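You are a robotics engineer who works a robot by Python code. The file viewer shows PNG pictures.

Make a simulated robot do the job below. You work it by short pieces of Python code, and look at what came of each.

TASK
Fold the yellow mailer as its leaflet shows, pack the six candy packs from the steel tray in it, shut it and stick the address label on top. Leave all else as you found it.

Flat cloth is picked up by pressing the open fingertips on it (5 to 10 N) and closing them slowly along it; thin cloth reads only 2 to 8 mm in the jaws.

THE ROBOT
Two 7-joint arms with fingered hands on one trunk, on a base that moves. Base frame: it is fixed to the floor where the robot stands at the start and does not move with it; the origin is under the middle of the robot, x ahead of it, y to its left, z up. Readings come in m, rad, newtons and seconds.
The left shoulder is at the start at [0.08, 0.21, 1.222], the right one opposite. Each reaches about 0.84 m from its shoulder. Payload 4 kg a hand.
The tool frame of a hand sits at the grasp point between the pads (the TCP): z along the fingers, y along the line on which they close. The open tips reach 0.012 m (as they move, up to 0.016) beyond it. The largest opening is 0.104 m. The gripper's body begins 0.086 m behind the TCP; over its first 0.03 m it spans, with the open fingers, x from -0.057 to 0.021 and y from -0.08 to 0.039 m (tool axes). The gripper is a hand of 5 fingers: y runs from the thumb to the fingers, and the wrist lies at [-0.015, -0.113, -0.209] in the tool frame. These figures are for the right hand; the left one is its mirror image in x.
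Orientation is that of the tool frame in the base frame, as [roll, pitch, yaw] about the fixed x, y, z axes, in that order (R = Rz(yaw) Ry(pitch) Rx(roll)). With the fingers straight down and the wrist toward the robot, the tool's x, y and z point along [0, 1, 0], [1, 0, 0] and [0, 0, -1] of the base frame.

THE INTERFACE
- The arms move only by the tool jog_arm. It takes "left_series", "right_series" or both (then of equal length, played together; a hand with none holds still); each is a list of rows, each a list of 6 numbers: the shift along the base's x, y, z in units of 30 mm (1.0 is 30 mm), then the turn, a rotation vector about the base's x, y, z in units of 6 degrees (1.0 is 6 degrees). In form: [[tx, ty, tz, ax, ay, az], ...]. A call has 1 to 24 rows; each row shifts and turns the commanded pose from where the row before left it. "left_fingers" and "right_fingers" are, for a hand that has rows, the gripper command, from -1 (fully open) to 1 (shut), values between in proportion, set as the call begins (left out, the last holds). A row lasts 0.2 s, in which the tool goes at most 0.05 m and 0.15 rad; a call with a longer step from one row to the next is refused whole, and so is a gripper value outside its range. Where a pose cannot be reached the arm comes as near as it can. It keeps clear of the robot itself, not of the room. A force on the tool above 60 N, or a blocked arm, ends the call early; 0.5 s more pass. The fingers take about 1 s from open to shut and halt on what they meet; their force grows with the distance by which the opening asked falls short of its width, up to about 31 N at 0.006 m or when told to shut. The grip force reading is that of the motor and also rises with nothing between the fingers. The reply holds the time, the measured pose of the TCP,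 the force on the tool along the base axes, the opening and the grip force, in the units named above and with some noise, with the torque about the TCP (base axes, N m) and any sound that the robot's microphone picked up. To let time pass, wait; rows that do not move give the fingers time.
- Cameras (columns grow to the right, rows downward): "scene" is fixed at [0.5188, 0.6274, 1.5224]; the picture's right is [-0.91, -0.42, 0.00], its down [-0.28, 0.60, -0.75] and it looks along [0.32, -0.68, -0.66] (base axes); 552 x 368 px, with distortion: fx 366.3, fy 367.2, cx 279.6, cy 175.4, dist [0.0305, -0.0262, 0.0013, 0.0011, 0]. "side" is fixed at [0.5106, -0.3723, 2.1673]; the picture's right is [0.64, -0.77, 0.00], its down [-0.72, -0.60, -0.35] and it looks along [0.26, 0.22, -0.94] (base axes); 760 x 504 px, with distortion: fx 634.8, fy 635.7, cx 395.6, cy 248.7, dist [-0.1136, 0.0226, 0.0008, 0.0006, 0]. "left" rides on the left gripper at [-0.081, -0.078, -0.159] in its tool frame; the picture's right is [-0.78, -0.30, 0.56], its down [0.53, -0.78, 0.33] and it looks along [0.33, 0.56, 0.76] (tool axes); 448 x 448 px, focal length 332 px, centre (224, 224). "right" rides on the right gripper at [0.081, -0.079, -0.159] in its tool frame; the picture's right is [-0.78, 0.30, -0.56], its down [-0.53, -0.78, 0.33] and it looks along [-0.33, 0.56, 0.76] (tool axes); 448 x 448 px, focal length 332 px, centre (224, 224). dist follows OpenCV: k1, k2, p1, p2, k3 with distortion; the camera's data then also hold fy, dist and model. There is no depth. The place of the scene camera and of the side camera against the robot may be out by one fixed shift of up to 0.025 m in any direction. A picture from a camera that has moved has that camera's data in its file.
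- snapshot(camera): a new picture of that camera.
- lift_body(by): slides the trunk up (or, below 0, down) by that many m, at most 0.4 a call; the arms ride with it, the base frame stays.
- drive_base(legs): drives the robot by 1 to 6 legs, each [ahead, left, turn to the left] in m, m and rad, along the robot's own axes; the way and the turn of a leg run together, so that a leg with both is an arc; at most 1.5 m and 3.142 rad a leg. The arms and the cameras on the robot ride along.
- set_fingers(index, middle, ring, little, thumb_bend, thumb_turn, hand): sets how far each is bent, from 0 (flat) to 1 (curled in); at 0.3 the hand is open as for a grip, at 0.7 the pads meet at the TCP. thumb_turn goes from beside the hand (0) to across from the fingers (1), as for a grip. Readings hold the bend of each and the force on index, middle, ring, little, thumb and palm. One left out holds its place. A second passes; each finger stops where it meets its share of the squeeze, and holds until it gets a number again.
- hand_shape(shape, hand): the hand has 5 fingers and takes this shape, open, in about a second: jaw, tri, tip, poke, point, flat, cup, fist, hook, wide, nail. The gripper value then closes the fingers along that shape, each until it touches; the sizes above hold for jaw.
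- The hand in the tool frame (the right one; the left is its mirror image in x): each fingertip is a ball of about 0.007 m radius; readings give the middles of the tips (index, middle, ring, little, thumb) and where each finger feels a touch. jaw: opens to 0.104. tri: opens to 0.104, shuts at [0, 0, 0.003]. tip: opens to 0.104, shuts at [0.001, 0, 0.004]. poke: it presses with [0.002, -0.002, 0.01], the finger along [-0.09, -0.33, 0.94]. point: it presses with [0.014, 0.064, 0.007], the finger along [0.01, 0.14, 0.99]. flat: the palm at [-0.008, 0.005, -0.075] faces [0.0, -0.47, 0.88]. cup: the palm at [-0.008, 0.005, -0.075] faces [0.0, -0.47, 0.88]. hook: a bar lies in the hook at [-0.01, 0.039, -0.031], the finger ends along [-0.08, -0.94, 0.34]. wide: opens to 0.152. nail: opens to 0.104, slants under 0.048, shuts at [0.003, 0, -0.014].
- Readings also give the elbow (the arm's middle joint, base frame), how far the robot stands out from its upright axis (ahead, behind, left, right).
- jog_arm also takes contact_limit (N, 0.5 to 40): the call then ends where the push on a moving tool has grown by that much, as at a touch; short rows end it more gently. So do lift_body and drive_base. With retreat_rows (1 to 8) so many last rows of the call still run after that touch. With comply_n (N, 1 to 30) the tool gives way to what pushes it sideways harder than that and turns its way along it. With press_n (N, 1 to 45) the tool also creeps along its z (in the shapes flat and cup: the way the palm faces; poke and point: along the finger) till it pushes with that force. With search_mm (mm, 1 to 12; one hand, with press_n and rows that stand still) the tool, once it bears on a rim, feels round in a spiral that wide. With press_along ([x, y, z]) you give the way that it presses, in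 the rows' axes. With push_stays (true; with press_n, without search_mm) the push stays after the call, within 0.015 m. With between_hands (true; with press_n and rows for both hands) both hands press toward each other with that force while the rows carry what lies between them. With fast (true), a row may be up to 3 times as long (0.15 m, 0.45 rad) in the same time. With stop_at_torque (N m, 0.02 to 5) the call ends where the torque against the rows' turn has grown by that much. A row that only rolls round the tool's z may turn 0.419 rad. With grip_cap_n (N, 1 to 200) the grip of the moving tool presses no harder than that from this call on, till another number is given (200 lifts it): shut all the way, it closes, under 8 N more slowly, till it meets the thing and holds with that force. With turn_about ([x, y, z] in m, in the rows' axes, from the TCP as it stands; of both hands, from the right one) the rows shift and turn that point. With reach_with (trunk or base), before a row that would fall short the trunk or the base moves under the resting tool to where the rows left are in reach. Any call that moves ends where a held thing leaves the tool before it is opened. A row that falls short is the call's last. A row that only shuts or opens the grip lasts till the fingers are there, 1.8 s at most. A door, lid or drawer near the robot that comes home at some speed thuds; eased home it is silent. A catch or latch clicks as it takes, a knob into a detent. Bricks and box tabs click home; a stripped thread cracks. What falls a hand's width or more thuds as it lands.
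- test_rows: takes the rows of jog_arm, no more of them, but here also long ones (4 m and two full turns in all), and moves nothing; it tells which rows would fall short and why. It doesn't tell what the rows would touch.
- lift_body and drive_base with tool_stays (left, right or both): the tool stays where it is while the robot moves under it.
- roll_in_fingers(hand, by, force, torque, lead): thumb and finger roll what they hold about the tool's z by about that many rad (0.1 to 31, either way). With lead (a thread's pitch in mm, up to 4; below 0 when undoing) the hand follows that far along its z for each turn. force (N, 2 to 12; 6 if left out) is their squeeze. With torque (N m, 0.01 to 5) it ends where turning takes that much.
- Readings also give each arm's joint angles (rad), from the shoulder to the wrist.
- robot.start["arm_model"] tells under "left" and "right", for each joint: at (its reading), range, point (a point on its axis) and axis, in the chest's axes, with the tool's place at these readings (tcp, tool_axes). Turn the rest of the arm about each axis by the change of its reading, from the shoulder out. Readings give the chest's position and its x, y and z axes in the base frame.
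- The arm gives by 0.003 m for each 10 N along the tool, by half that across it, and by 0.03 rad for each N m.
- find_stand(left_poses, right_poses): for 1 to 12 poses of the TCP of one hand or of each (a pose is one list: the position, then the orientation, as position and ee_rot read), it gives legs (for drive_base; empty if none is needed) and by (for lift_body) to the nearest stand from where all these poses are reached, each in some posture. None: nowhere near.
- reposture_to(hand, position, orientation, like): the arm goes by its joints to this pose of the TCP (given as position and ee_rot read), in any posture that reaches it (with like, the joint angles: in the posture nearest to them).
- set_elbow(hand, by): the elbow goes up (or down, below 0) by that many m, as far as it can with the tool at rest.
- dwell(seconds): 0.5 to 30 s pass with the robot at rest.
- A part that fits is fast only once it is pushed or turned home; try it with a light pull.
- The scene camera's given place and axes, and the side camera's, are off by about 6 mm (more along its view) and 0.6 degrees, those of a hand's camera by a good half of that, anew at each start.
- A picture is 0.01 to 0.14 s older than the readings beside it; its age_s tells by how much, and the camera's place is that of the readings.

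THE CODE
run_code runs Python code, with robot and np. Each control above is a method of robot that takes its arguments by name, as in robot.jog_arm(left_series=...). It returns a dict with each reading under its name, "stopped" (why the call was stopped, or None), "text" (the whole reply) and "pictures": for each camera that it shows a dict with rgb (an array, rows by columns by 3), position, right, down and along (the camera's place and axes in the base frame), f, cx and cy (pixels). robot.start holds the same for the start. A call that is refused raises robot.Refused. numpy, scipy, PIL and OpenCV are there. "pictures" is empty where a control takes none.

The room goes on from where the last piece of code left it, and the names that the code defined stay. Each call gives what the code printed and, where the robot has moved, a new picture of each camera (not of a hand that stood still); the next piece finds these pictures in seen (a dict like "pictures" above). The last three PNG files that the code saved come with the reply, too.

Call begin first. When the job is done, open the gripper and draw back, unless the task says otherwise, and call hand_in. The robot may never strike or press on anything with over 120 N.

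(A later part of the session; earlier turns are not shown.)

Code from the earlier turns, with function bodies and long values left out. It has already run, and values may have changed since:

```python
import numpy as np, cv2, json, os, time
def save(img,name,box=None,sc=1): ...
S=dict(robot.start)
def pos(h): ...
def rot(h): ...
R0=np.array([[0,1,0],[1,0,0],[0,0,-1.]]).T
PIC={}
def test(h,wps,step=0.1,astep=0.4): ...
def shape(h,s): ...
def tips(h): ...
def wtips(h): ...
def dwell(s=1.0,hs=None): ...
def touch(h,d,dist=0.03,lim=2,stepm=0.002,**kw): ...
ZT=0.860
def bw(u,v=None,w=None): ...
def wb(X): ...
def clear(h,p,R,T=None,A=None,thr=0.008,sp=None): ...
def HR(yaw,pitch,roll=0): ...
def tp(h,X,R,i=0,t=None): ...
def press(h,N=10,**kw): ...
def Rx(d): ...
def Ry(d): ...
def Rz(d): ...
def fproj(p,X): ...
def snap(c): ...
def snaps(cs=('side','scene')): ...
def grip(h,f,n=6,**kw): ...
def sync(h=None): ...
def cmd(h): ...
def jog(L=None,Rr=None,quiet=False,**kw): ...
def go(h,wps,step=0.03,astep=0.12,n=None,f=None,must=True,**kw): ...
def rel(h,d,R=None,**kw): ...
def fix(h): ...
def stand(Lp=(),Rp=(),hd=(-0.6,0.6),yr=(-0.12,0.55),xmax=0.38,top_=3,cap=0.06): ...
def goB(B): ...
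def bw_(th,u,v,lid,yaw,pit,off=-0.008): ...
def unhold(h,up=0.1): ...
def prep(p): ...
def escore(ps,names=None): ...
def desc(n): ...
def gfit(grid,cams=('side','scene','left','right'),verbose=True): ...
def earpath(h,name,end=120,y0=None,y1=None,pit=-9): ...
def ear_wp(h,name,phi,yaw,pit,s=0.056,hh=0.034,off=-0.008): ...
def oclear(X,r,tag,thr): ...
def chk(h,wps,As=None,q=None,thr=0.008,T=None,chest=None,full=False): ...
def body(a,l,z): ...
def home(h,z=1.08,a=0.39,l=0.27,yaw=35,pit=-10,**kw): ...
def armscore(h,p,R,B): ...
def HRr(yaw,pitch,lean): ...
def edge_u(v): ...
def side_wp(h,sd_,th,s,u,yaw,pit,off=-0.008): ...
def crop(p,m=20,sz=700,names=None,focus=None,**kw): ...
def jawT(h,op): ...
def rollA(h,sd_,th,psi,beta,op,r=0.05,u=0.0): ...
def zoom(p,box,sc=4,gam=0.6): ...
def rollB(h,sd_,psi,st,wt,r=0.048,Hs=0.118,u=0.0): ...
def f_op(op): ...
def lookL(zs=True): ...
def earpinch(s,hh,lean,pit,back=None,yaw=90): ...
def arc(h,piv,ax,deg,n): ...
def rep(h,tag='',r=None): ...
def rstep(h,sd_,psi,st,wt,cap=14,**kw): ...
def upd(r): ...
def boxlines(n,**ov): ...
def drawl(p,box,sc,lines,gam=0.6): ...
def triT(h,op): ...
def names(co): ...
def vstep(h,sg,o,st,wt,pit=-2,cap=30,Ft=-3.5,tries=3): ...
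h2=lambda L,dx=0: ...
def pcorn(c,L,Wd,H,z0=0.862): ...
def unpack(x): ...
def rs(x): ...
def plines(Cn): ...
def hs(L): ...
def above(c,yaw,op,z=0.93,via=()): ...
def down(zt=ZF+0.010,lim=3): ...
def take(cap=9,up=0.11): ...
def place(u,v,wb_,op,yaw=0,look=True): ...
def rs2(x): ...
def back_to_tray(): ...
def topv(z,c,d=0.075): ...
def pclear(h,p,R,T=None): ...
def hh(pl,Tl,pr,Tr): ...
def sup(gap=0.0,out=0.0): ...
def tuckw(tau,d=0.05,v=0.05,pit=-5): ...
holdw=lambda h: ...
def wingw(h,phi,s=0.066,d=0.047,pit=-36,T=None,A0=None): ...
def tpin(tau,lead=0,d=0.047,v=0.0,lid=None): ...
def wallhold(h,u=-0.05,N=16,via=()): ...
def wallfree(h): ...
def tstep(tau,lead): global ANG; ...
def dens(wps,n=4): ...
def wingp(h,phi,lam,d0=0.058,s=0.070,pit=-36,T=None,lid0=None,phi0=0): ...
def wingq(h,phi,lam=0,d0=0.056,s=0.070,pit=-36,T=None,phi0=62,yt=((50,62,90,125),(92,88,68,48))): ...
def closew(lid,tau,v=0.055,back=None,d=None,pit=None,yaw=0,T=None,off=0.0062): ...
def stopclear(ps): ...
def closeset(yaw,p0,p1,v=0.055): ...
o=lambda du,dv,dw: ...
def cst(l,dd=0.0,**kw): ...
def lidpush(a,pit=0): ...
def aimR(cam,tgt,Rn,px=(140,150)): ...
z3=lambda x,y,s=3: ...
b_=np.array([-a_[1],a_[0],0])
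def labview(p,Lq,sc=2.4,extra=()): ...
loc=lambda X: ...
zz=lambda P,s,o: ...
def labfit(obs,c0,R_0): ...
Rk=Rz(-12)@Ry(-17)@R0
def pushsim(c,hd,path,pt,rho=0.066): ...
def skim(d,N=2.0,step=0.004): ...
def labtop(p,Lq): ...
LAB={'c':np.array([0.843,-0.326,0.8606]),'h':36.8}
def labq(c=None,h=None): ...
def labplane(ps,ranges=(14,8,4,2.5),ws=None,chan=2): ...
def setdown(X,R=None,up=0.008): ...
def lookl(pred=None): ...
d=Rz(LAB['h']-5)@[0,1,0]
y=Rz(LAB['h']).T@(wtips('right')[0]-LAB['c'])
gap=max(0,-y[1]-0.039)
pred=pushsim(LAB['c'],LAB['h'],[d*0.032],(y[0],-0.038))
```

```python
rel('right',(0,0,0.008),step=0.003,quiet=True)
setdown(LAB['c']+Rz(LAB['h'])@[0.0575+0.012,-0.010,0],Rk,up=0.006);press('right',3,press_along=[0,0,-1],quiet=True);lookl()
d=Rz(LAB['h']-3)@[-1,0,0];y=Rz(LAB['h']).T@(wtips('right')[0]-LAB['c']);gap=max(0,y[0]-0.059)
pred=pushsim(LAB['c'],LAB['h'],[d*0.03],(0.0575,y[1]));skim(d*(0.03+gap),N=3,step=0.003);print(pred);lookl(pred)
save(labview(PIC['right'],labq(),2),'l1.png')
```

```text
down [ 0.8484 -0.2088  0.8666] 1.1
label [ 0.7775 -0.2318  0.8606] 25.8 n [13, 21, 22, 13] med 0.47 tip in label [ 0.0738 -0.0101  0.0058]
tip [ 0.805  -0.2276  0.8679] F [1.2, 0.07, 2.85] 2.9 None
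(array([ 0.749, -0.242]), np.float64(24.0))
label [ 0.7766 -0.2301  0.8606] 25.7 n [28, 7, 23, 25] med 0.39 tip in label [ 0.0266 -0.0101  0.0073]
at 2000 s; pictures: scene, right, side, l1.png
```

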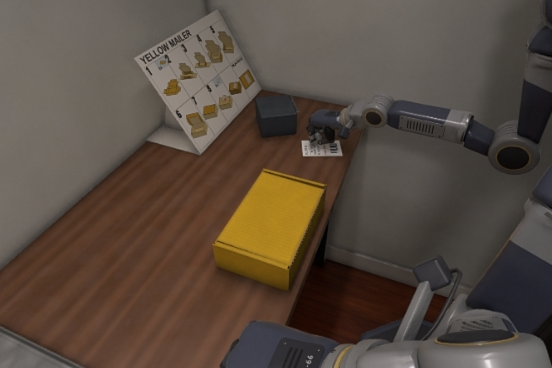

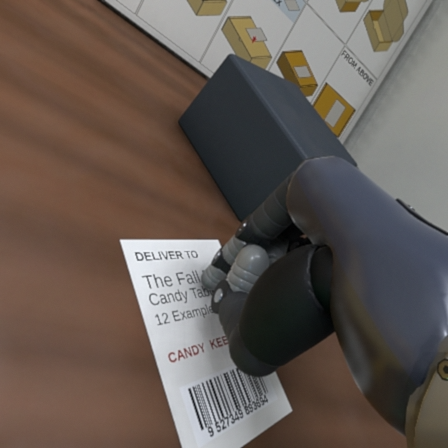

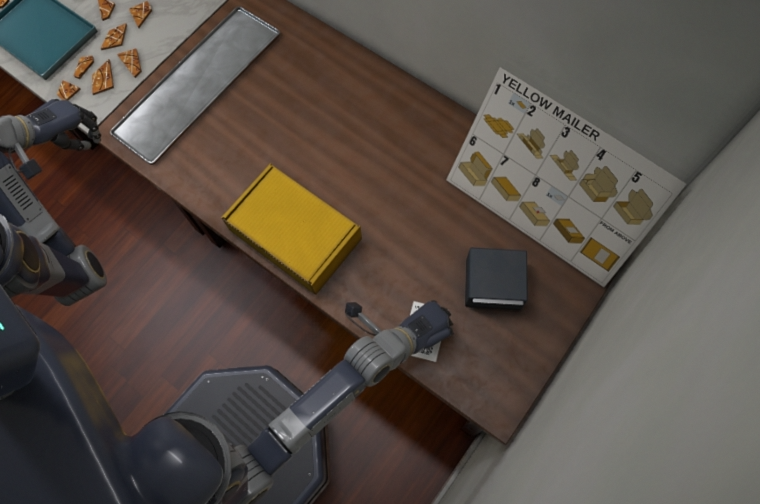

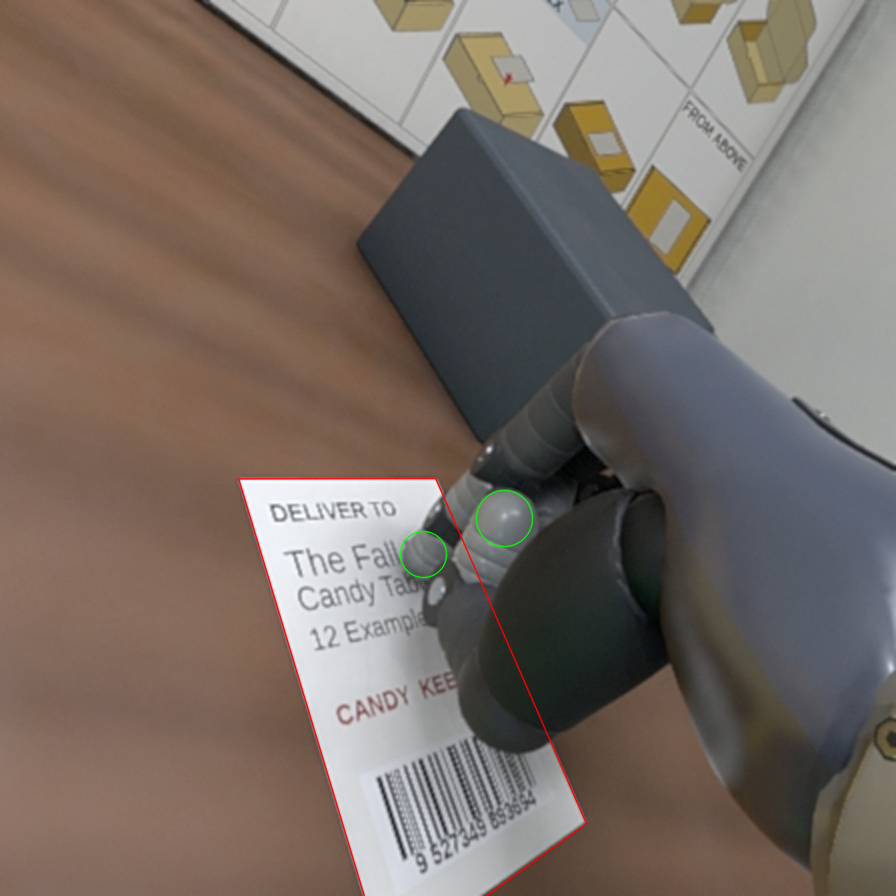

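```python
for _ in range(4):
    dwell(0.5);t_=S.get('right_touch');T=tips('right')[0]
    if t_ and t_[0]: print('touch-tip (tool)',np.round(np.array(t_[0])-T,4),'world',np.round(rot('right')@(np.array(t_[0])-T),4),S['right_mean force'],S['right_finger forces'][0],S['right_bend'])
print(np.round(rot('right')@np.array([-0.09,-0.33,0.94]),2))
p=snap('right');save(zoom(p,(180,220,280,320),9,gam=0.7),'l1.png')
```

```text
touch-tip (tool) [0.0032 0.0022 0.0102] world [ 0.0057  0.002  -0.0091] [1.02, 0.08, 2.87] 3.2 [0.73, 0.93, 0.95, 0.96, 1.0, 1.0]
touch-tip (tool) [0.0026 0.003  0.0081] world [ 0.0057  0.0014 -0.0069] [0.47, -0.33, 3.63] 2.9 [0.73, 0.93, 0.95, 0.96, 1.0, 1.0]
touch-tip (tool) [0.0033 0.0026 0.0083] world [ 0.0055  0.0022 -0.0072] [1.23, -0.41, 3.36] 3.2 [0.73, 0.93, 0.95, 0.96, 1.0, 1.0]
touch-tip (tool) [0.002  0.0014 0.0083] world [ 0.0041  0.0011 -0.0075] [-0.09, 0.13, 3.32] 3.5 [0.73, 0.93, 0.95, 0.96, 1.0, 1.0]
[-0.06 -0.08 -1.  ]
at 2002 s; pictures: scene, side, l1.png
```

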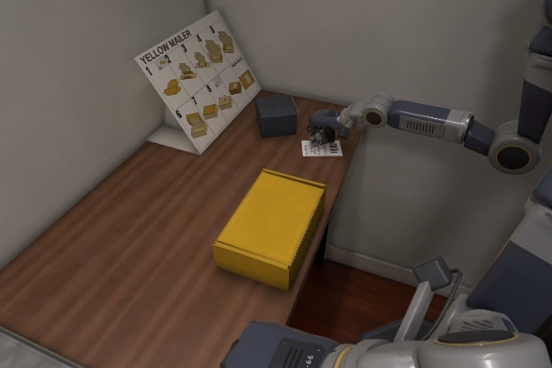

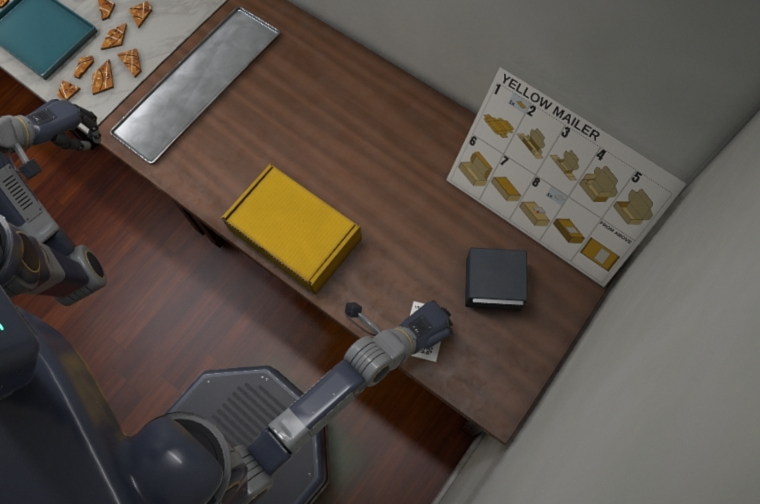

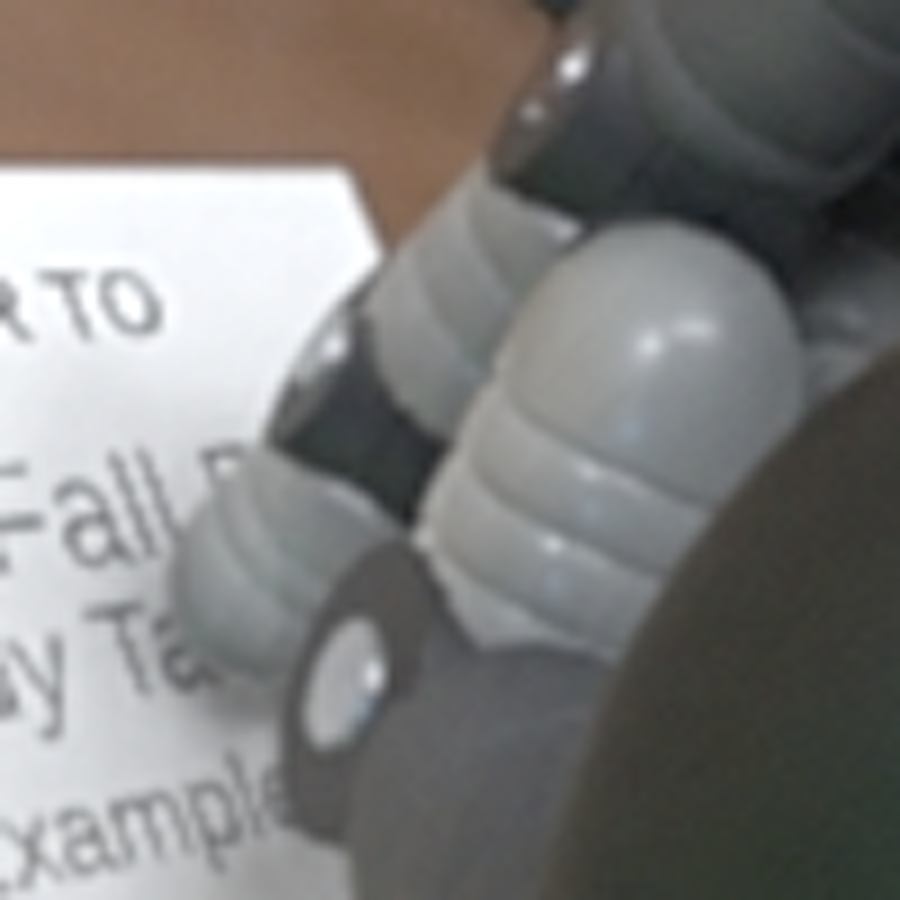

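```python
sync('right');rel('right',(0,0,0.006),step=0.001,quiet=True);rel('right',(0,0,0.05),step=0.015,quiet=True)
shape('right','point');dwell(0.5);print(tips('right'))
Rk=Rz(10)@Ry(-13)@R0
X=LAB['c']+Rz(LAB['h'])@[0.03,0,0]
ps=tp('right',np.array([X[0],X[1],ZT+0.007]),Rk);chk('right',[ps],thr=0.04)
go('right',(ps[0]+[0,0,0.03],Rk),quiet=True)
setdown(X,Rk,up=0.006);lookl()
t_=S.get('right_touch');print(t_ and t_[0] and np.round(rot('right')@(np.array(t_[0])-tips('right')[0]),4))
d=Rz(12)@[-1,0,0];skim(d*0.02,N=1.5,step=0.003);lookl((LAB['c'][:2]+d[:2]*0.011,LAB['h']))
t_=S.get('right_touch');print(t_ and t_[0] and np.round(rot('right')@(np.array(t_[0])-tips('right')[0]),4))
save(labview(PIC['right'],labq(),2),'l1.png')
```

```text
[[ 0.013   0.058   0.0025]
 [-0.0101 -0.0071 -0.0573]
 [-0.0247 -0.0094 -0.0635]
 [-0.037  -0.0107 -0.0668]
 [ 0.0186  0.0303 -0.0269]]
0 [ 0.75  -0.24   0.856]  q4 1.5 q6 -0.8 {'table': 'index3:0'}
down [ 0.8056 -0.2154  0.8687] 0.1
label [ 0.7794 -0.2294  0.8606] 25.4 n [36, 19, 12, 41] med 0.23 tip in label [0.0297 0.0015 0.0081]
None
tip [ 0.7862 -0.2204  0.8652] F [0.4, 0.77, 1.32] 1.5 None
label [ 0.781  -0.2295  0.8606] 25.6 n [41, 27, 5, 44] med 0.46 tip in label [0.0086 0.0059 0.0046]
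[ 0.0004 -0.0005 -0.0045]
at 2017 s; pictures: scene, right, side, l1.png
```

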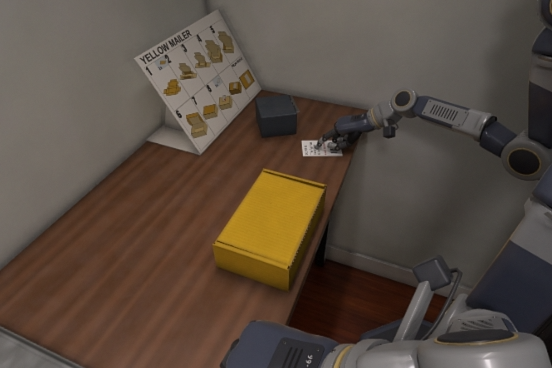

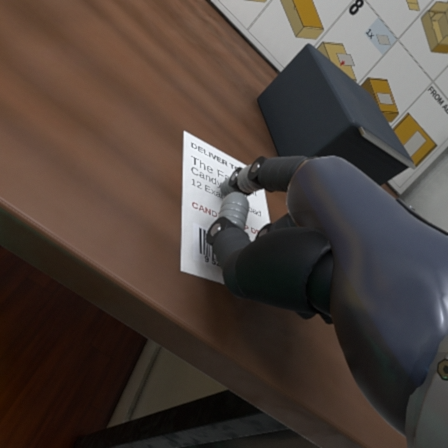

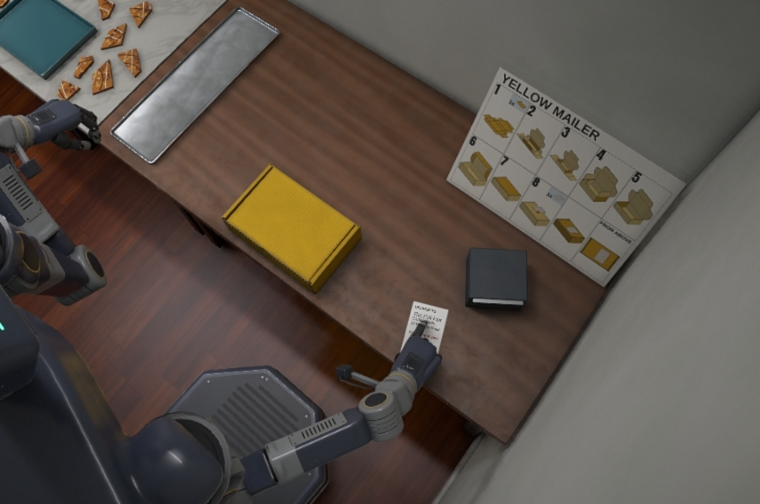

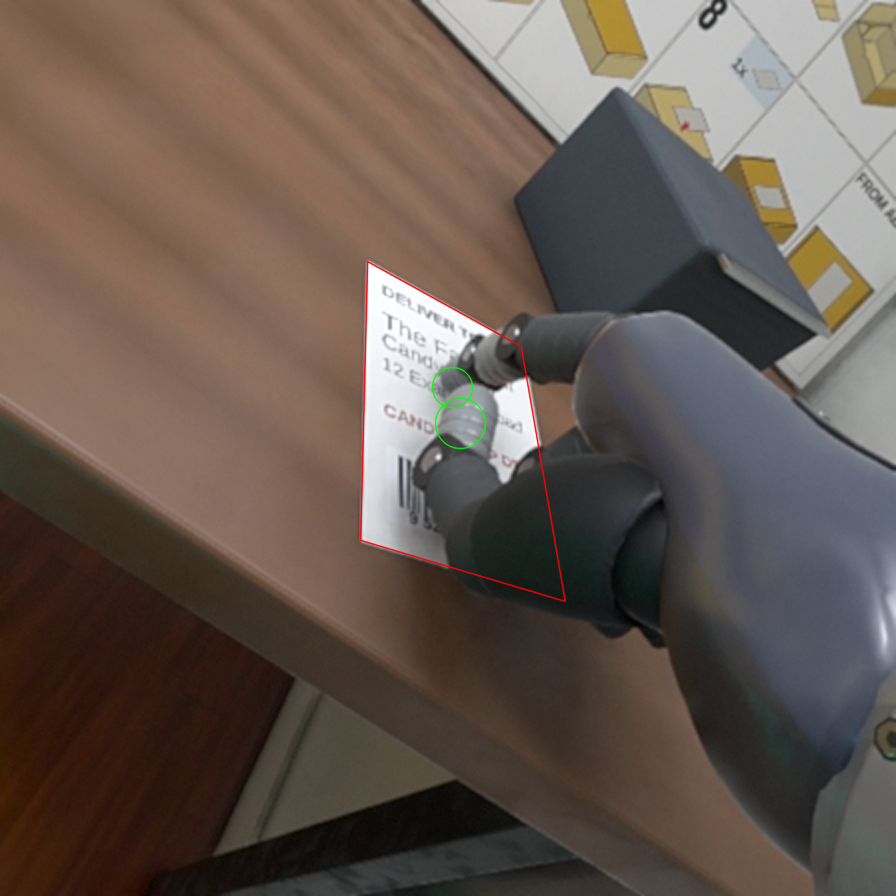

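```python
press('right',4,press_along=[0,0,-1],quiet=True);dwell(0.5);print(S['right_mean force'],wtips('right')[0],S['right_finger forces'])
d=Rz(12)@[-1,0,0];row=list(d*0.003/0.03)+[0,0,0]
r=jog(Rr=[row]*7,press_n=4,press_along=[0,0,-1],quiet=True);print('end force',S['right_ft_force'],S['right_finger forces'],S.get('right_touch'),tips('right')[0])
dwell(0.5);print(S['right_mean force'],wtips('right')[0])
lookl((LAB['c'][:2]+d[:2]*0.010,LAB['h']))
sync('right');rel('right',(0,0,0.008),step=0.0015,quiet=True);dwell(0.5);lookl()
save(labview(PIC['right'],labq(),2),'l1.png')
```

```text
[-0.57, -0.07, 3.3] [ 0.7873 -0.2197  0.8655] [3.8, 0.0, 0.1, 0.1, 0.1, 0.0]
end force [2.1, 0.9, 3.9] [4.2, 0.1, 0.1, 0.0, 0.0, 0.0] [[0.0141, 0.0615, 0.0039], None, None, None, None] [ 0.0145  0.0627 -0.0003]
[2.21, 0.45, 4.6] [ 0.7683 -0.2224  0.8666]
label [ 0.7778 -0.23    0.8606] 25.4 n [43, 29, 3, 44] med 0.13 tip in label [-0.0053  0.0109  0.006 ]
label [ 0.7759 -0.231   0.8606] 25.5 n [43, 29, 5, 43] med 0.31 tip in label [-0.006   0.0105  0.0082]
at 2024 s; pictures: scene, right, side, l1.png
```

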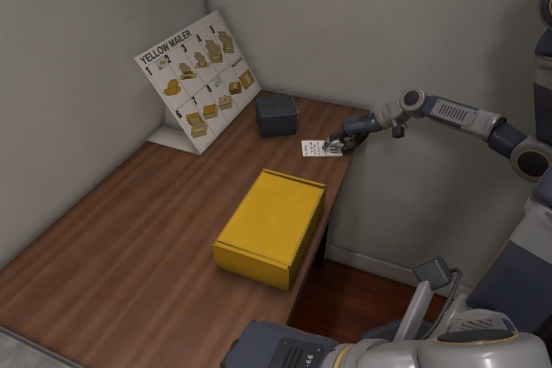

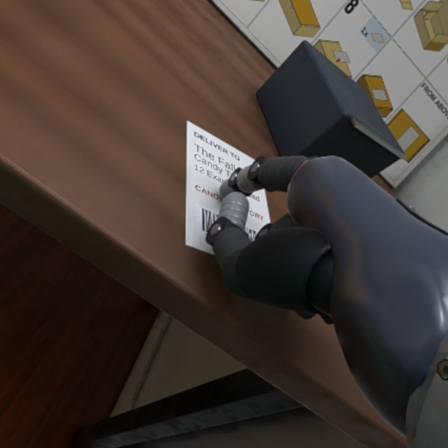

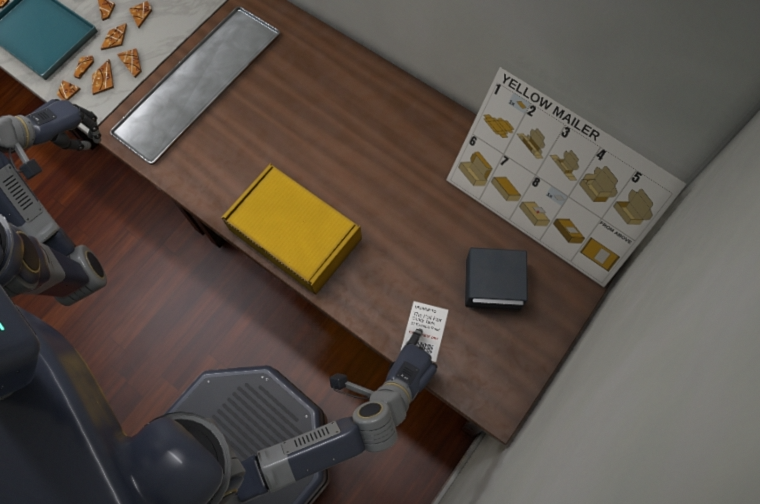

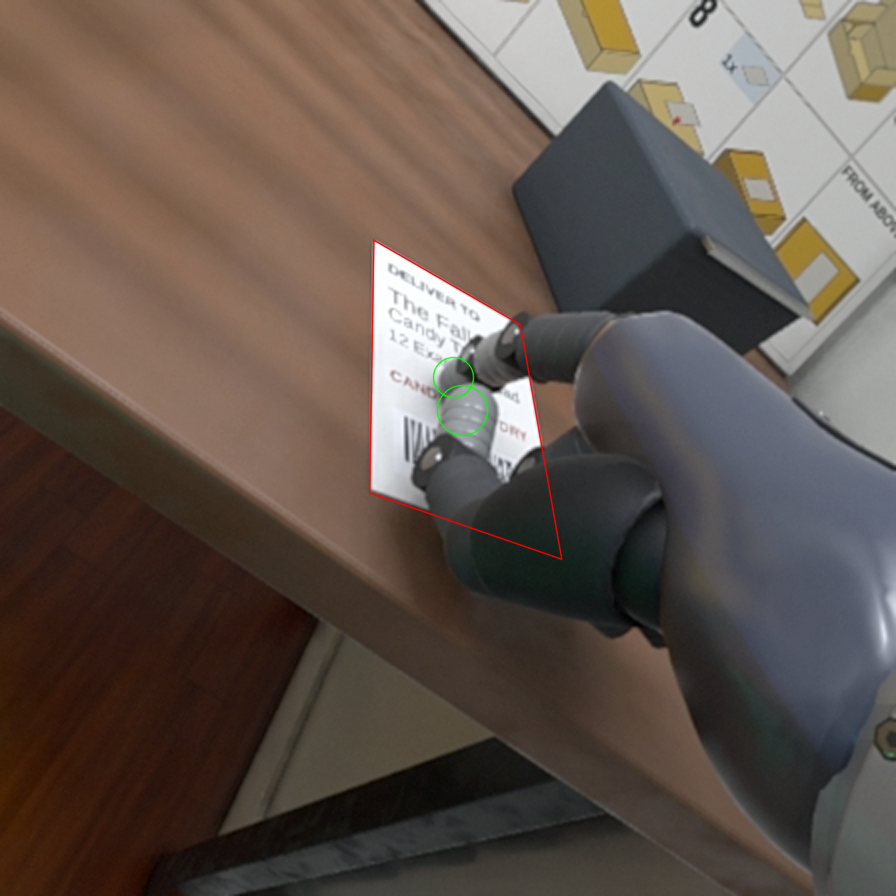

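```python
rel('right',(0,0,0.06),step=0.015,quiet=True);shape('right','poke');dwell(0.5)
LAB['c'][:2]=[0.7785,-0.2305]
Rk=Rz(72)@Ry(-14)@R0
nail=Rk@np.array([0.003,0.0025,0.0085]);print('nail offset',nail)
X=LAB['c']+Rz(LAB['h'])@[0.0575+0.010,-0.004,0]-[nail[0],nail[1],0]
ps=tp('right',np.array([X[0],X[1],ZT+0.007]),Rk);d=Rz(LAB['h'])@[-1,0,0]
wp=[(ps[0]+[-0.02,0,0.09],Rz(40)@Ry(-14)@R0),(ps[0]+[0,0,0.03],Rk)]
chk('right',dens([cmd('right')]+wp+[ps,(ps[0]+0.085*d,Rk)],2),thr=0.05,full=True);test('right',wp+[ps,(ps[0]+0.085*d,Rk)]);
```

```text
nail offset [-0.0015  0.0052 -0.0076]
0 [ 0.768 -0.229  0.94 ]  [ 0.2  0.1  0.3  1.6  0.7 -1.2 -1. ] {}
1 [ 0.824 -0.212  0.96 ]  [ 0.2  0.4  0.2  1.4  0.7 -1.4 -1.2] {}
2 [ 0.834 -0.212  0.93 ]  [ 0.3  0.6  0.2  1.   0.8 -1.5 -1.5] {'printer': 'little2:42'}
3 [ 0.844 -0.212  0.9  ]  [ 0.4  0.8  0.1  0.6  0.8 -1.5 -1.8] {'table': 'index3:30', 'printer': 'little2:16'}
4 [ 0.844 -0.212  0.885]  [ 0.4  0.8  0.1  0.5  0.8 -1.5 -1.8] {'table': 'index3:15', 'printer': 'little3:11'}
5 [ 0.844 -0.212  0.87 ]  [ 0.4  0.8  0.1  0.4  0.8 -1.5 -1.9] {'table': 'index3:0', 'printer': 'little3:8'}
6 [ 0.806 -0.23   0.87 ]  [ 0.4  0.7  0.1  0.7  0.8 -1.6 -1.9] {'table': 'index3:0', 'printer': 'little1:26'}
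7 [ 0.767 -0.248  0.87 ]  [ 0.5  0.6  0.1  0.8  0.8 -1.7 -1.9] {'table': 'index3:0', 'wall': 'arm:39'}
every row is in reach
right fingertips at the last pose, as now bent (base frame): [[0.766, -0.248, 0.866], [0.772, -0.267, 0.914], [0.785, -0.276, 0.921], [0.797, -0.283, 0.928], [0.757, -0.259, 0.908]]
at 2027 s; pictures: scene, right, side
```

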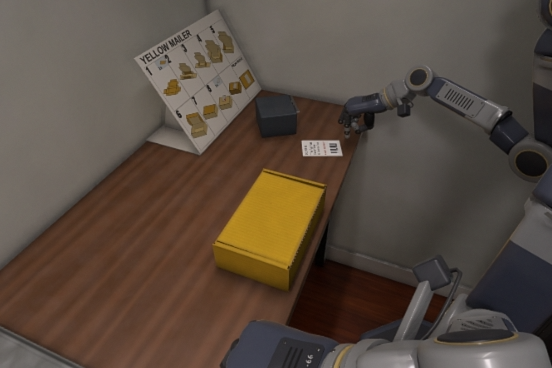

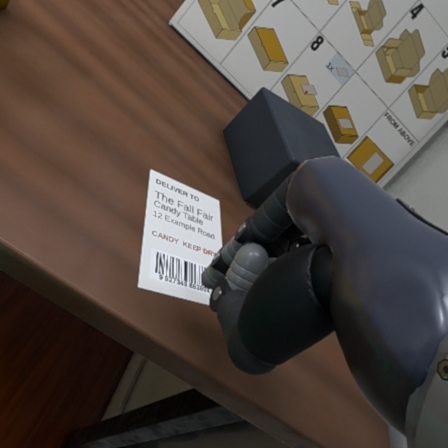

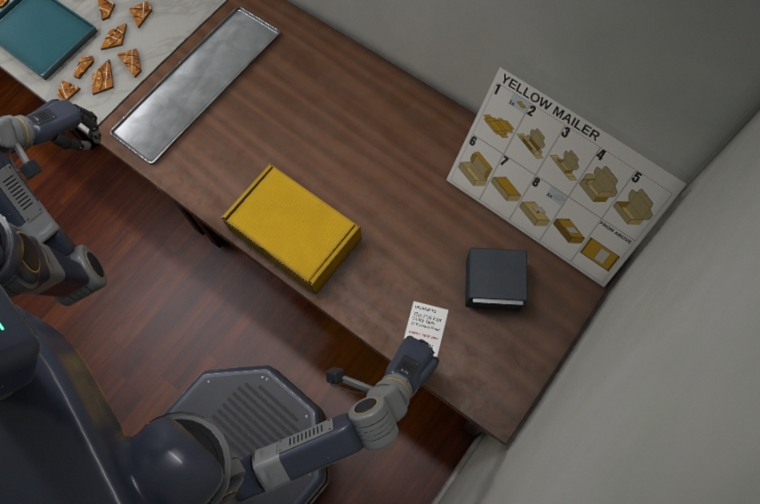

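```python
Rk=Rz(66)@Ry(-14)@Rx(-10)@R0
nail=Rk@np.array([0.003,0.0025,0.0085]);print('nail offset',nail)
X=LAB['c']+Rz(LAB['h'])@[0.0575+0.008,-0.006,0]-[nail[0],nail[1],0]
ps=tp('right',np.array([X[0],X[1],ZT+0.007]),Rk);d=Rz(LAB['h']-2)@[-1,0,0]
wp=[(ps[0]+[-0.02,0,0.09],Rz(40)@Ry(-14)@R0),(ps[0]+[0,0,0.03],Rk)]
chk('right',wp+[ps,(ps[0]+0.085*d,Rk)],thr=0.05)
go('right',wp,step=0.02,quiet=True,contact_limit=3)
setdown(X,Rk,up=0.006);press('right',3,press_along=[0,0,-1],quiet=True);dwell(0.5);lookl()
def tch():
    t_=S.get('right_touch')
    if t_ and t_[0]: print('  touch in label',np.round(Rz(LAB['h']).T@(pos('right')+rot('right')@np.array(t_[0])-LAB['c']),4))
tch();skim(d*0.035,N=3,step=0.003);lookl((LAB['c'][:2]+d[:2]*0.014,LAB['h']));tch()
save(labview(PIC['right'],labq(),2),'l1.png')
```

```text
nail offset [ 0.0005  0.0048 -0.008 ]
0 [ 0.82  -0.214  0.961]  q4 1.4 q6 -1.4 {}
1 [ 0.84  -0.214  0.901]  q4 1.0 q6 -1.4 {'table': 'index3:30', 'printer': 'little2:25'}
2 [ 0.84  -0.214  0.871]  q4 0.8 q6 -1.4 {'table': 'index3:0', 'printer': 'little3:19'}
3 [ 0.763 -0.248  0.871]  q4 1.1 q6 -1.5 {'table': 'index3:0'}
down [ 0.8413 -0.2123  0.8674] 1.5
label [ 0.7769 -0.2296  0.8606] 25.4 n [26, 23, 10, 39] med 0.22 tip in label [ 0.0654 -0.012   0.0065]
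  touch in label [ 0.0672 -0.0078 -0.0005]
tip [ 0.8012 -0.2362  0.8683] F [0.54, 0.47, 3.18] 4.0 None
label [ 0.7458 -0.246   0.8606] 22.7 n [18, 20, 10, 40] med 0.28 tip in label [ 0.0549 -0.0123  0.0077]
  touch in label [ 0.0554 -0.008  -0.0015]
at 2045 s; pictures: scene, right, side, l1.png
```

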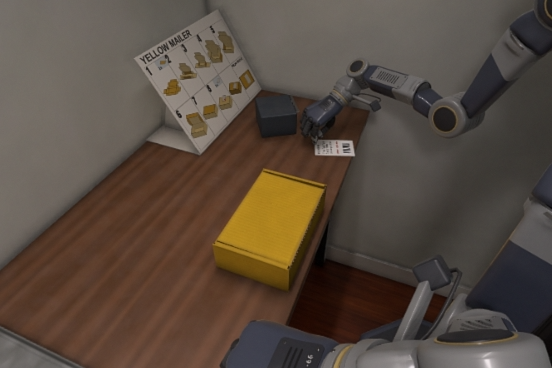

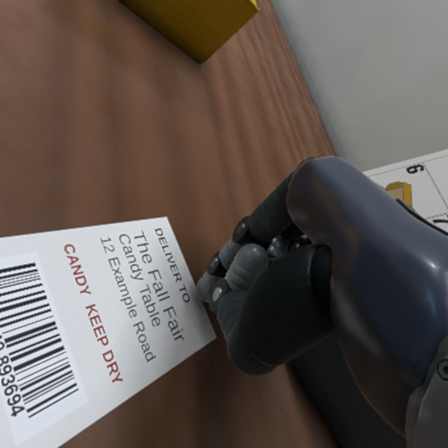

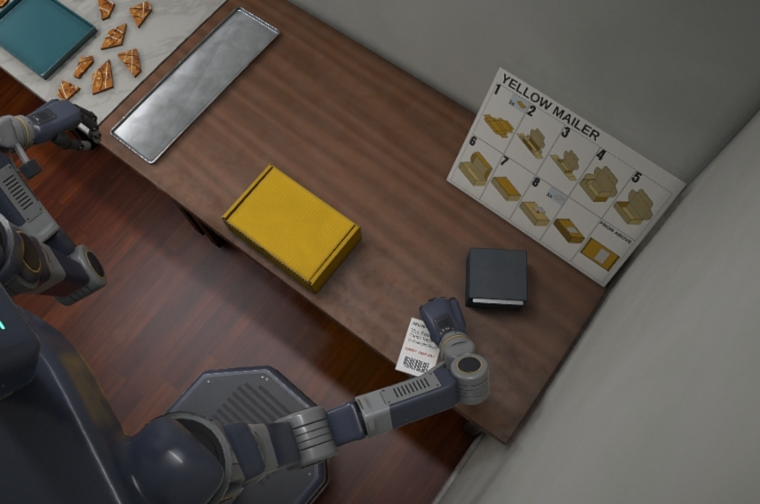

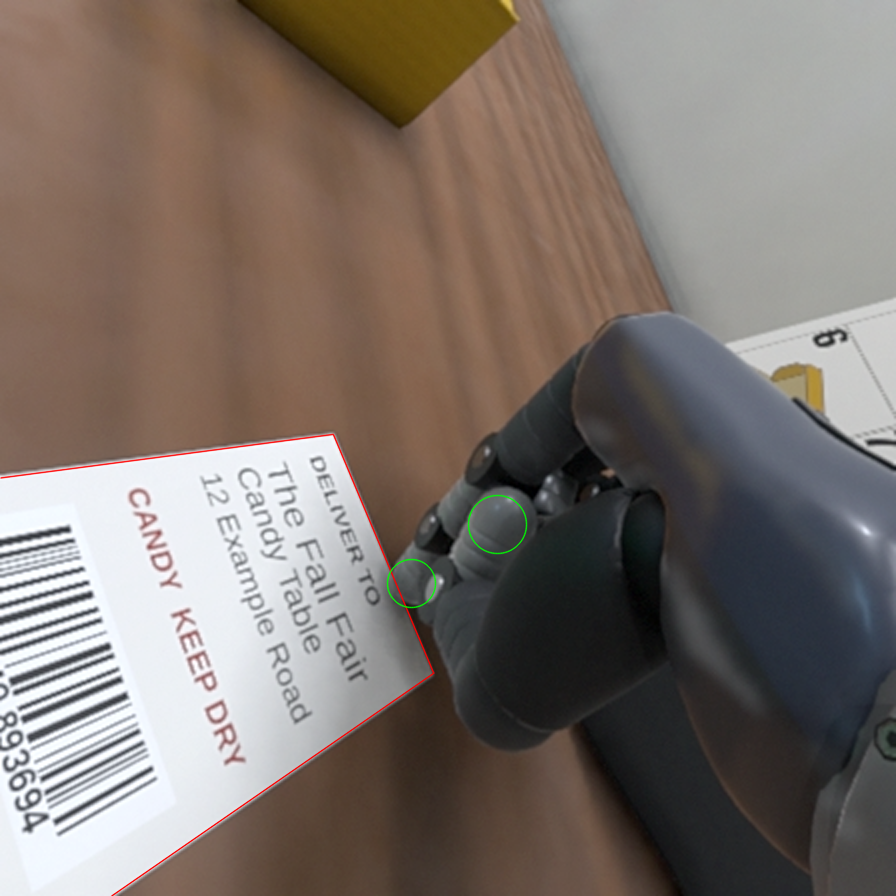

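```python
edge=lambda y:0.6675-0.068*(y-0.07)
inside=lambda:(LAB['c'][0]-edge(LAB['c'][1]))*0.9977
for i in range(4):
    need=inside()-0.026
    if need<0.003: break
    L_=min(0.014,need*0.7);d=Rz(LAB['h'])@[-1,0,0]
    skim(d*L_,N=3,step=0.002);lookl((LAB['c'][:2]+d[:2]*L_,LAB['h']));tch();print('   inside',round(inside(),4))
sync('right');rel('right',-d*0.002+[0,0,0.004],step=0.001,quiet=True);rel('right',-d*0.004+[0,0,0.05],step=0.01,quiet=True);dwell(0.5);lookl();print('   inside',round(inside(),4))
im=labview(PIC['right'],labq(),2);E_=np.array([[edge(y),y,ZT] for y in (-0.33,-0.18)]);uv=(fproj(PIC['right'],E_)+.5)*2;cv2.line(im,tuple(int(x) for x in uv[0]),tuple(int(x) for x in uv[1]),(0,255,255),1)
im2=zoom(PIC['side'],(370,300,470,400),8.96).copy();uv=(fproj(PIC['side'],E_)+.5-[370,300])*8.96;cv2.line(im2,tuple(int(x) for x in uv[0]),tuple(int(x) for x in uv[1]),(0,255,255),1)
save(hs([im,im2]),'l1.png')
```

```text
tip [ 0.7918 -0.2399  0.8671] F [1.07, 0.82, 3.25] 3.4 None
label [ 0.7366 -0.2496  0.8606] 21.7 n [16, 20, 15, 41] med 0.28 tip in label [ 0.0549 -0.0115  0.0065]
  touch in label [ 0.0566 -0.0072 -0.0021]
   inside 0.0472
tip [ 0.7762 -0.2444  0.8673] F [0.84, 0.12, 4.01] 3.7 None
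label [ 0.7234 -0.2546  0.8606] 19.7 n [15, 22, 14, 41] med 0.31 tip in label [ 0.0531 -0.0082  0.0067]
  touch in label [ 0.0552 -0.005  -0.0012]
   inside 0.0338
tip [ 0.7731 -0.2464  0.8679] F [0.61, 0.17, 3.58] 3.9 None
label [ 0.7189 -0.256   0.8606] 19.4 n [13, 21, 15, 41] med 0.25 tip in label [ 0.0543 -0.009   0.0073]
  touch in label [ 0.0557 -0.0056 -0.0013]
   inside 0.0292
tip [ 0.7709 -0.2454  0.8673] F [1.12, 0.34, 3.8] 3.8 None
label [ 0.7176 -0.257   0.8606] 19.3 n [13, 21, 15, 41] med 0.08 tip in label [ 0.0542 -0.0067  0.0067]
  touch in label [ 0.055  -0.0035 -0.0014]
   inside 0.0278
label [ 0.7186 -0.2551  0.8606] 19.8 n [29, 23, 11, 36] med 0.23 tip in label [ 0.0619 -0.0062  0.0606]
   inside 0.0289
at 2057 s; pictures: scene, right, side, l1.png
```

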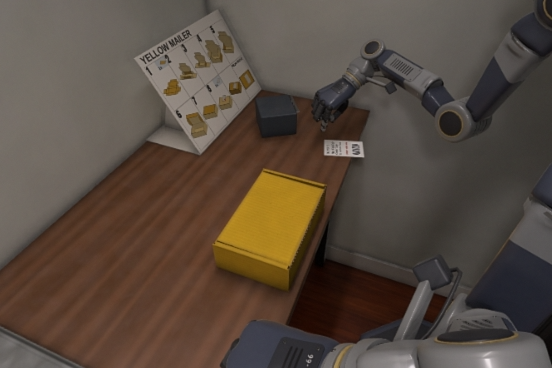

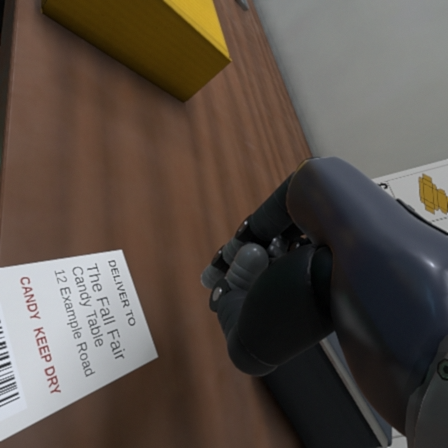

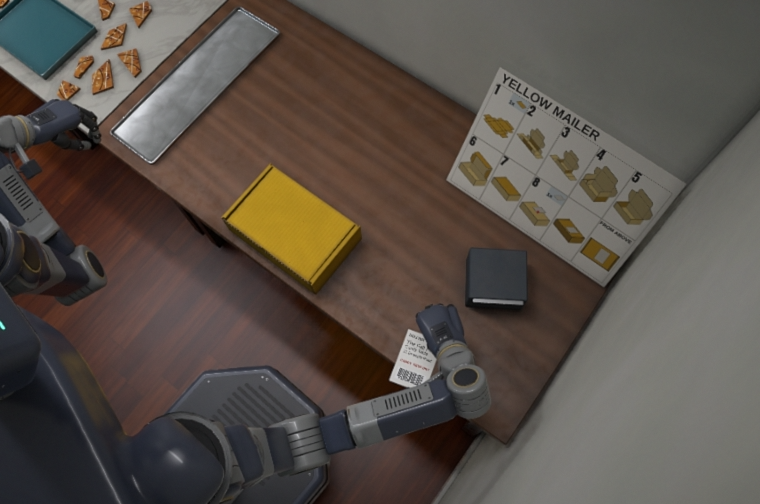

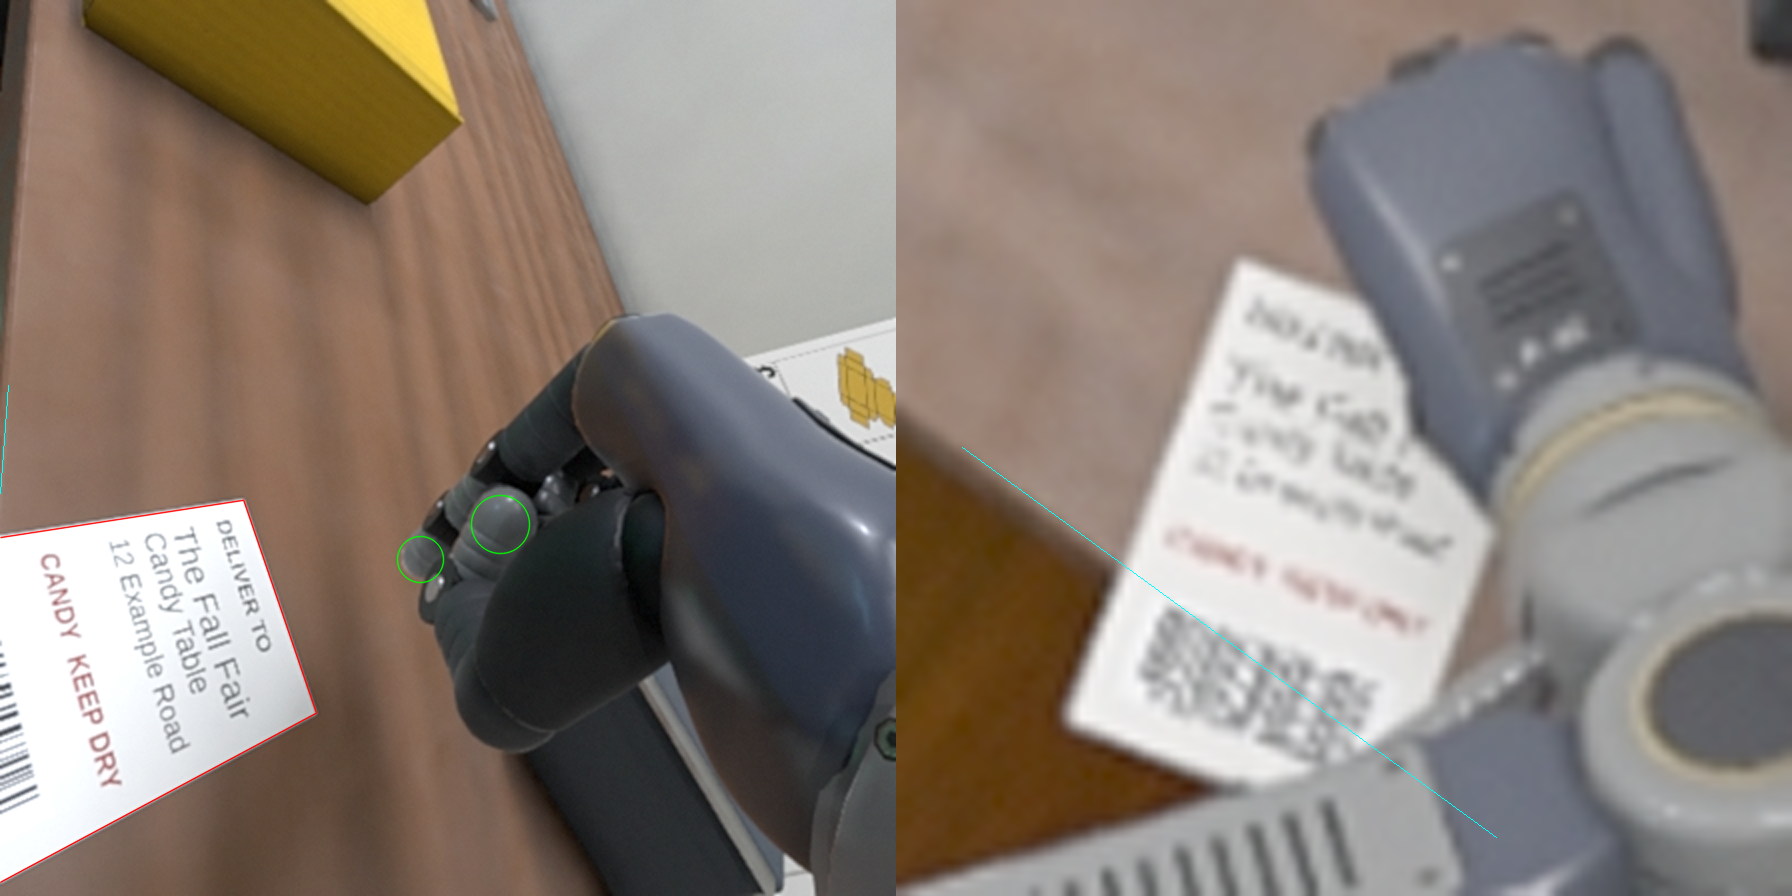

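```python
Rl=Rz(LAB['h']);Rp=Rl@Ry(-90)@R0;Gp=LAB['c']+Rl@[-0.0575+0.011-0.0035,0.003,0.001]
go('right',[(np.array([0.72,-0.24,1.04]),Rz(25)@Ry(-25)@R0),(np.array([0.64,-0.22,1.07]),Rz(15)@Ry(-35)@R0)],quiet=True)
shape('right','tri');grip('right',f_op(0.03),n=6,quiet=True);dwell(0.5);T30=tips('right');print(T30)
def layw(th,dz=0.002,g=0.011):
    R=HR(0,-90+th);far=bw(0.0575,-0.022,0.0752+dz);return (far-R[:,2]*(0.115-g+0.0035),R)
for th in (15,20,25,30): print(th,np.round(wb(layw(th)[0]),3),clear('right',*layw(th),T=triT('right',0.001),thr=0.03),clear('right',*layw(th),T=triT('right',0.014),thr=0.03).get('lid'))
pre=(Gp-Rp[:,2]*0.08,Rp)
stand([],[(Gp,Rp),pre,(Gp+[0,0,0.15],Rp)],hd=(-0.3,0.45),yr=(-0.08,0.3),xmax=0.25,top_=4)
stand([],[layw(25),(layw(25)[0]+[-0.06,0,0.03],layw(25)[1])],hd=(-0.3,0.45),yr=(-0.08,0.5),xmax=0.25,top_=3)
stand([],[(Gp,Rp),pre,layw(25),(layw(25)[0]+[-0.06,0,0.03],layw(25)[1])],hd=(-0.3,0.45),yr=(-0.08,0.5),xmax=0.25,top_=3)
```

```text
[[ 0.0081  0.0215  0.0043]
 [-0.0091  0.0224  0.0038]
 [-0.0248 -0.0067 -0.0555]
 [-0.0354 -0.008  -0.0618]
 [-0.0005 -0.0232  0.0029]]
15 [-0.046 -0.022  0.105] {'front': ('thumb2', 2), 'lid': ('thumb2', 3), 'tuck': ('thumb2', 4)} ('thumb2', -3)
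20 [-0.044 -0.022  0.114] {'front': ('thumb2', 13), 'lid': ('thumb2', 14), 'tuck': ('thumb2', 15)} ('thumb2', 9)
25 [-0.04  -0.022  0.123] {'front': ('thumb2', 24), 'lid': ('thumb2', 25), 'tuck': ('thumb2', 26)} ('thumb2', 20)
30 [-0.036 -0.022  0.131] {} None
[ 0.21 -0.08  0.    1.21] m=0.061 ['0.07/30', '0.06/45', '0.06/30']
[ 0.18 -0.04 -0.15  1.21] m=0.061 ['0.06/15', '0.06/45', '0.07/30']
[ 0.24 -0.08 -0.15  1.21] m=0.062 ['0.07/30', '0.06/45', '0.07/15']
[ 0.21 -0.08 -0.15  1.21] m=0.063 ['0.07/30', '0.06/30', '0.07/15']
[0.27 0.03 0.01 1.34] m=-0.037 ['-0.03/-45', '-0.04/-45', '0.05/75']
[0.15 0.04 0.   1.36] m=0.063 ['0.07/30', '0.06/45']
[0.15 0.04 0.   1.31] m=0.063 ['0.07/30', '0.06/45']
[0.18 0.   0.   1.26] m=0.063 ['0.07/30', '0.06/45']
[0.27 0.03 0.01 1.34] m=-0.030 ['0.03/30', '-0.03/15']
[ 0.15 -0.04  0.    1.21] m=0.060 ['0.06/15', '0.06/45', '0.07/30', '0.06/45']
[ 0.18 -0.08  0.    1.21] m=0.061 ['0.07/30', '0.06/30', '0.07/30', '0.06/45']
[ 0.15 -0.08  0.    1.21] m=0.063 ['0.07/30', '0.06/30', '0.07/30', '0.06/45']
[0.27 0.03 0.01 1.34] m=-0.037 ['-0.03/-45', '-0.04/-45', '0.03/30', '-0.03/15']
at 2064 s; pictures: scene, right, side
```

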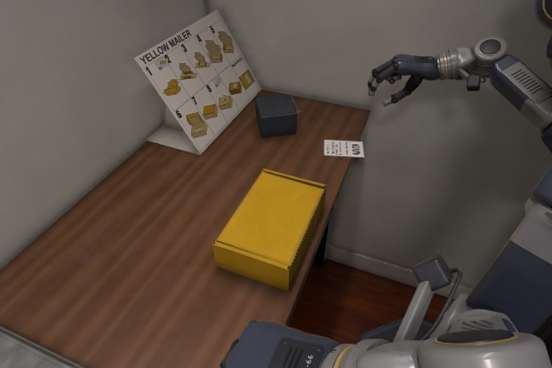

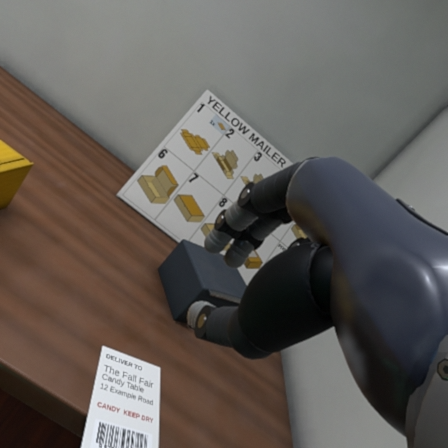

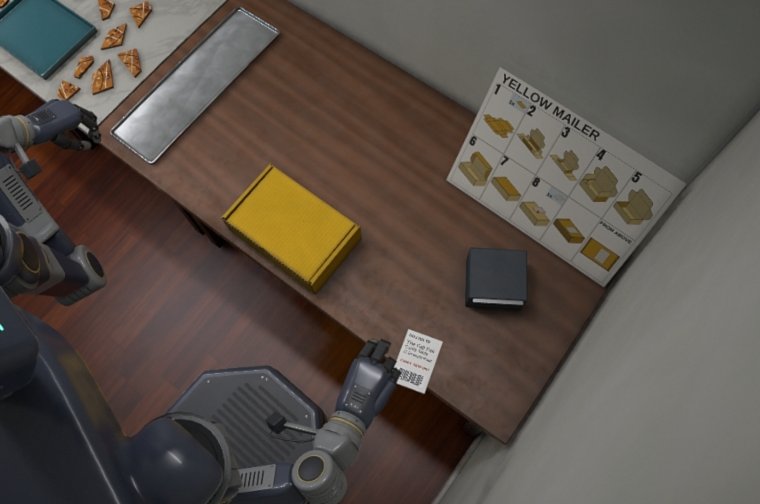

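```python
goB([0.15,-0.04,0.0,1.21]);print(S['stands out'],pos('right'),S['right_joint angles'])
wp=[(pre[0]+[-0.02,0,0.05],Rl@Ry(-65)@R0),pre]
chk('right',dens([cmd('right')]+wp+[(Gp,Rp)],2),thr=0.04,full=True);r=test('right',wp+[(Gp,Rp),(Gp+[0,0,0.16],Rp),layw(22)])
```

```text
t=2066.4 L p=[0.473  0.4114 1.1011] F=[-0.1  0.4 -0.6] w=0.0044 ff=[0.1, 0.0, 0.0, 0.1, 0.0, 0.0] | R p=[ 0.5174 -0.2951  1.0688] F=[ 0.2 -1.   0.5] w=0.0275 ff=[0.0, 0.0, 0.0, 0.0, 0.0, 0.0] 
t=2067.4 L p=[0.4736 0.4117 1.0824] F=[-0.4 -0.4  0.3] w=0.0044 ff=[0.1, 0.0, 0.0, 0.0, 0.1, 0.1] | R p=[ 0.5167 -0.2933  1.0507] F=[-0.1  0.  -0.4] w=0.0275 ff=[0.0, 0.0, 0.0, 0.0, 0.1, 0.0] STOP: the arm was blocked (arm near the robot's body); the commanded pose is now the measured one
   >> stops so far: 1
chest [0.149, -0.0408, 1.3236]
stand [ 0.1478 -0.0409  0.01    1.3236]
[0.404, 0.27, 0.515, 0.378] [ 0.5167 -0.2933  1.0507] [0.487, -0.466, 0.318, 2.262, 1.227, -1.122, -1.122]
0 [ 0.546 -0.295  0.981]  [ 0.5 -0.4  0.2  1.8  1.7 -1.  -1.7] {}
1 [ 0.575 -0.296  0.912]  [ 0.6 -0.2  0.2  1.2  2.  -1.3 -2.2] {}
2 [ 0.585 -0.296  0.887]  [ 0.6 -0.   0.2  0.8  2.2 -1.6 -2.5] {}
3 [ 0.595 -0.296  0.862] ERR0.014 [ 0.6  0.3  0.2  0.   2.2 -2.  -2.8] {}
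4 [ 0.633 -0.283  0.862] ERR0.021 [ 0.5  0.4  0.2  0.   2.2 -1.9 -2.8] {}
5 [ 0.671 -0.269  0.862] ERR0.030 [ 0.4  0.4  0.3  0.   2.3 -1.8 -2.8] {'table': 'thumb3:10'}
right hand would fall short: row 4, 5, 11 (row 4: joint 4 at its end (1 is at the shoulder); short by 0.006 m and 0.052 rad; another posture of the arm reaches the last pose; with reach_with the robot looks for a place from which the rows are in reach)
right fingertips at the last pose, as now bent (base frame): [[0.732, 0.108, 0.997], [0.733, 0.091, 0.997], [0.668, 0.071, 0.992], [0.662, 0.06, 0.994], [0.715, 0.099, 0.955]]
at 2068 s; pictures: scene, right, left, side
```

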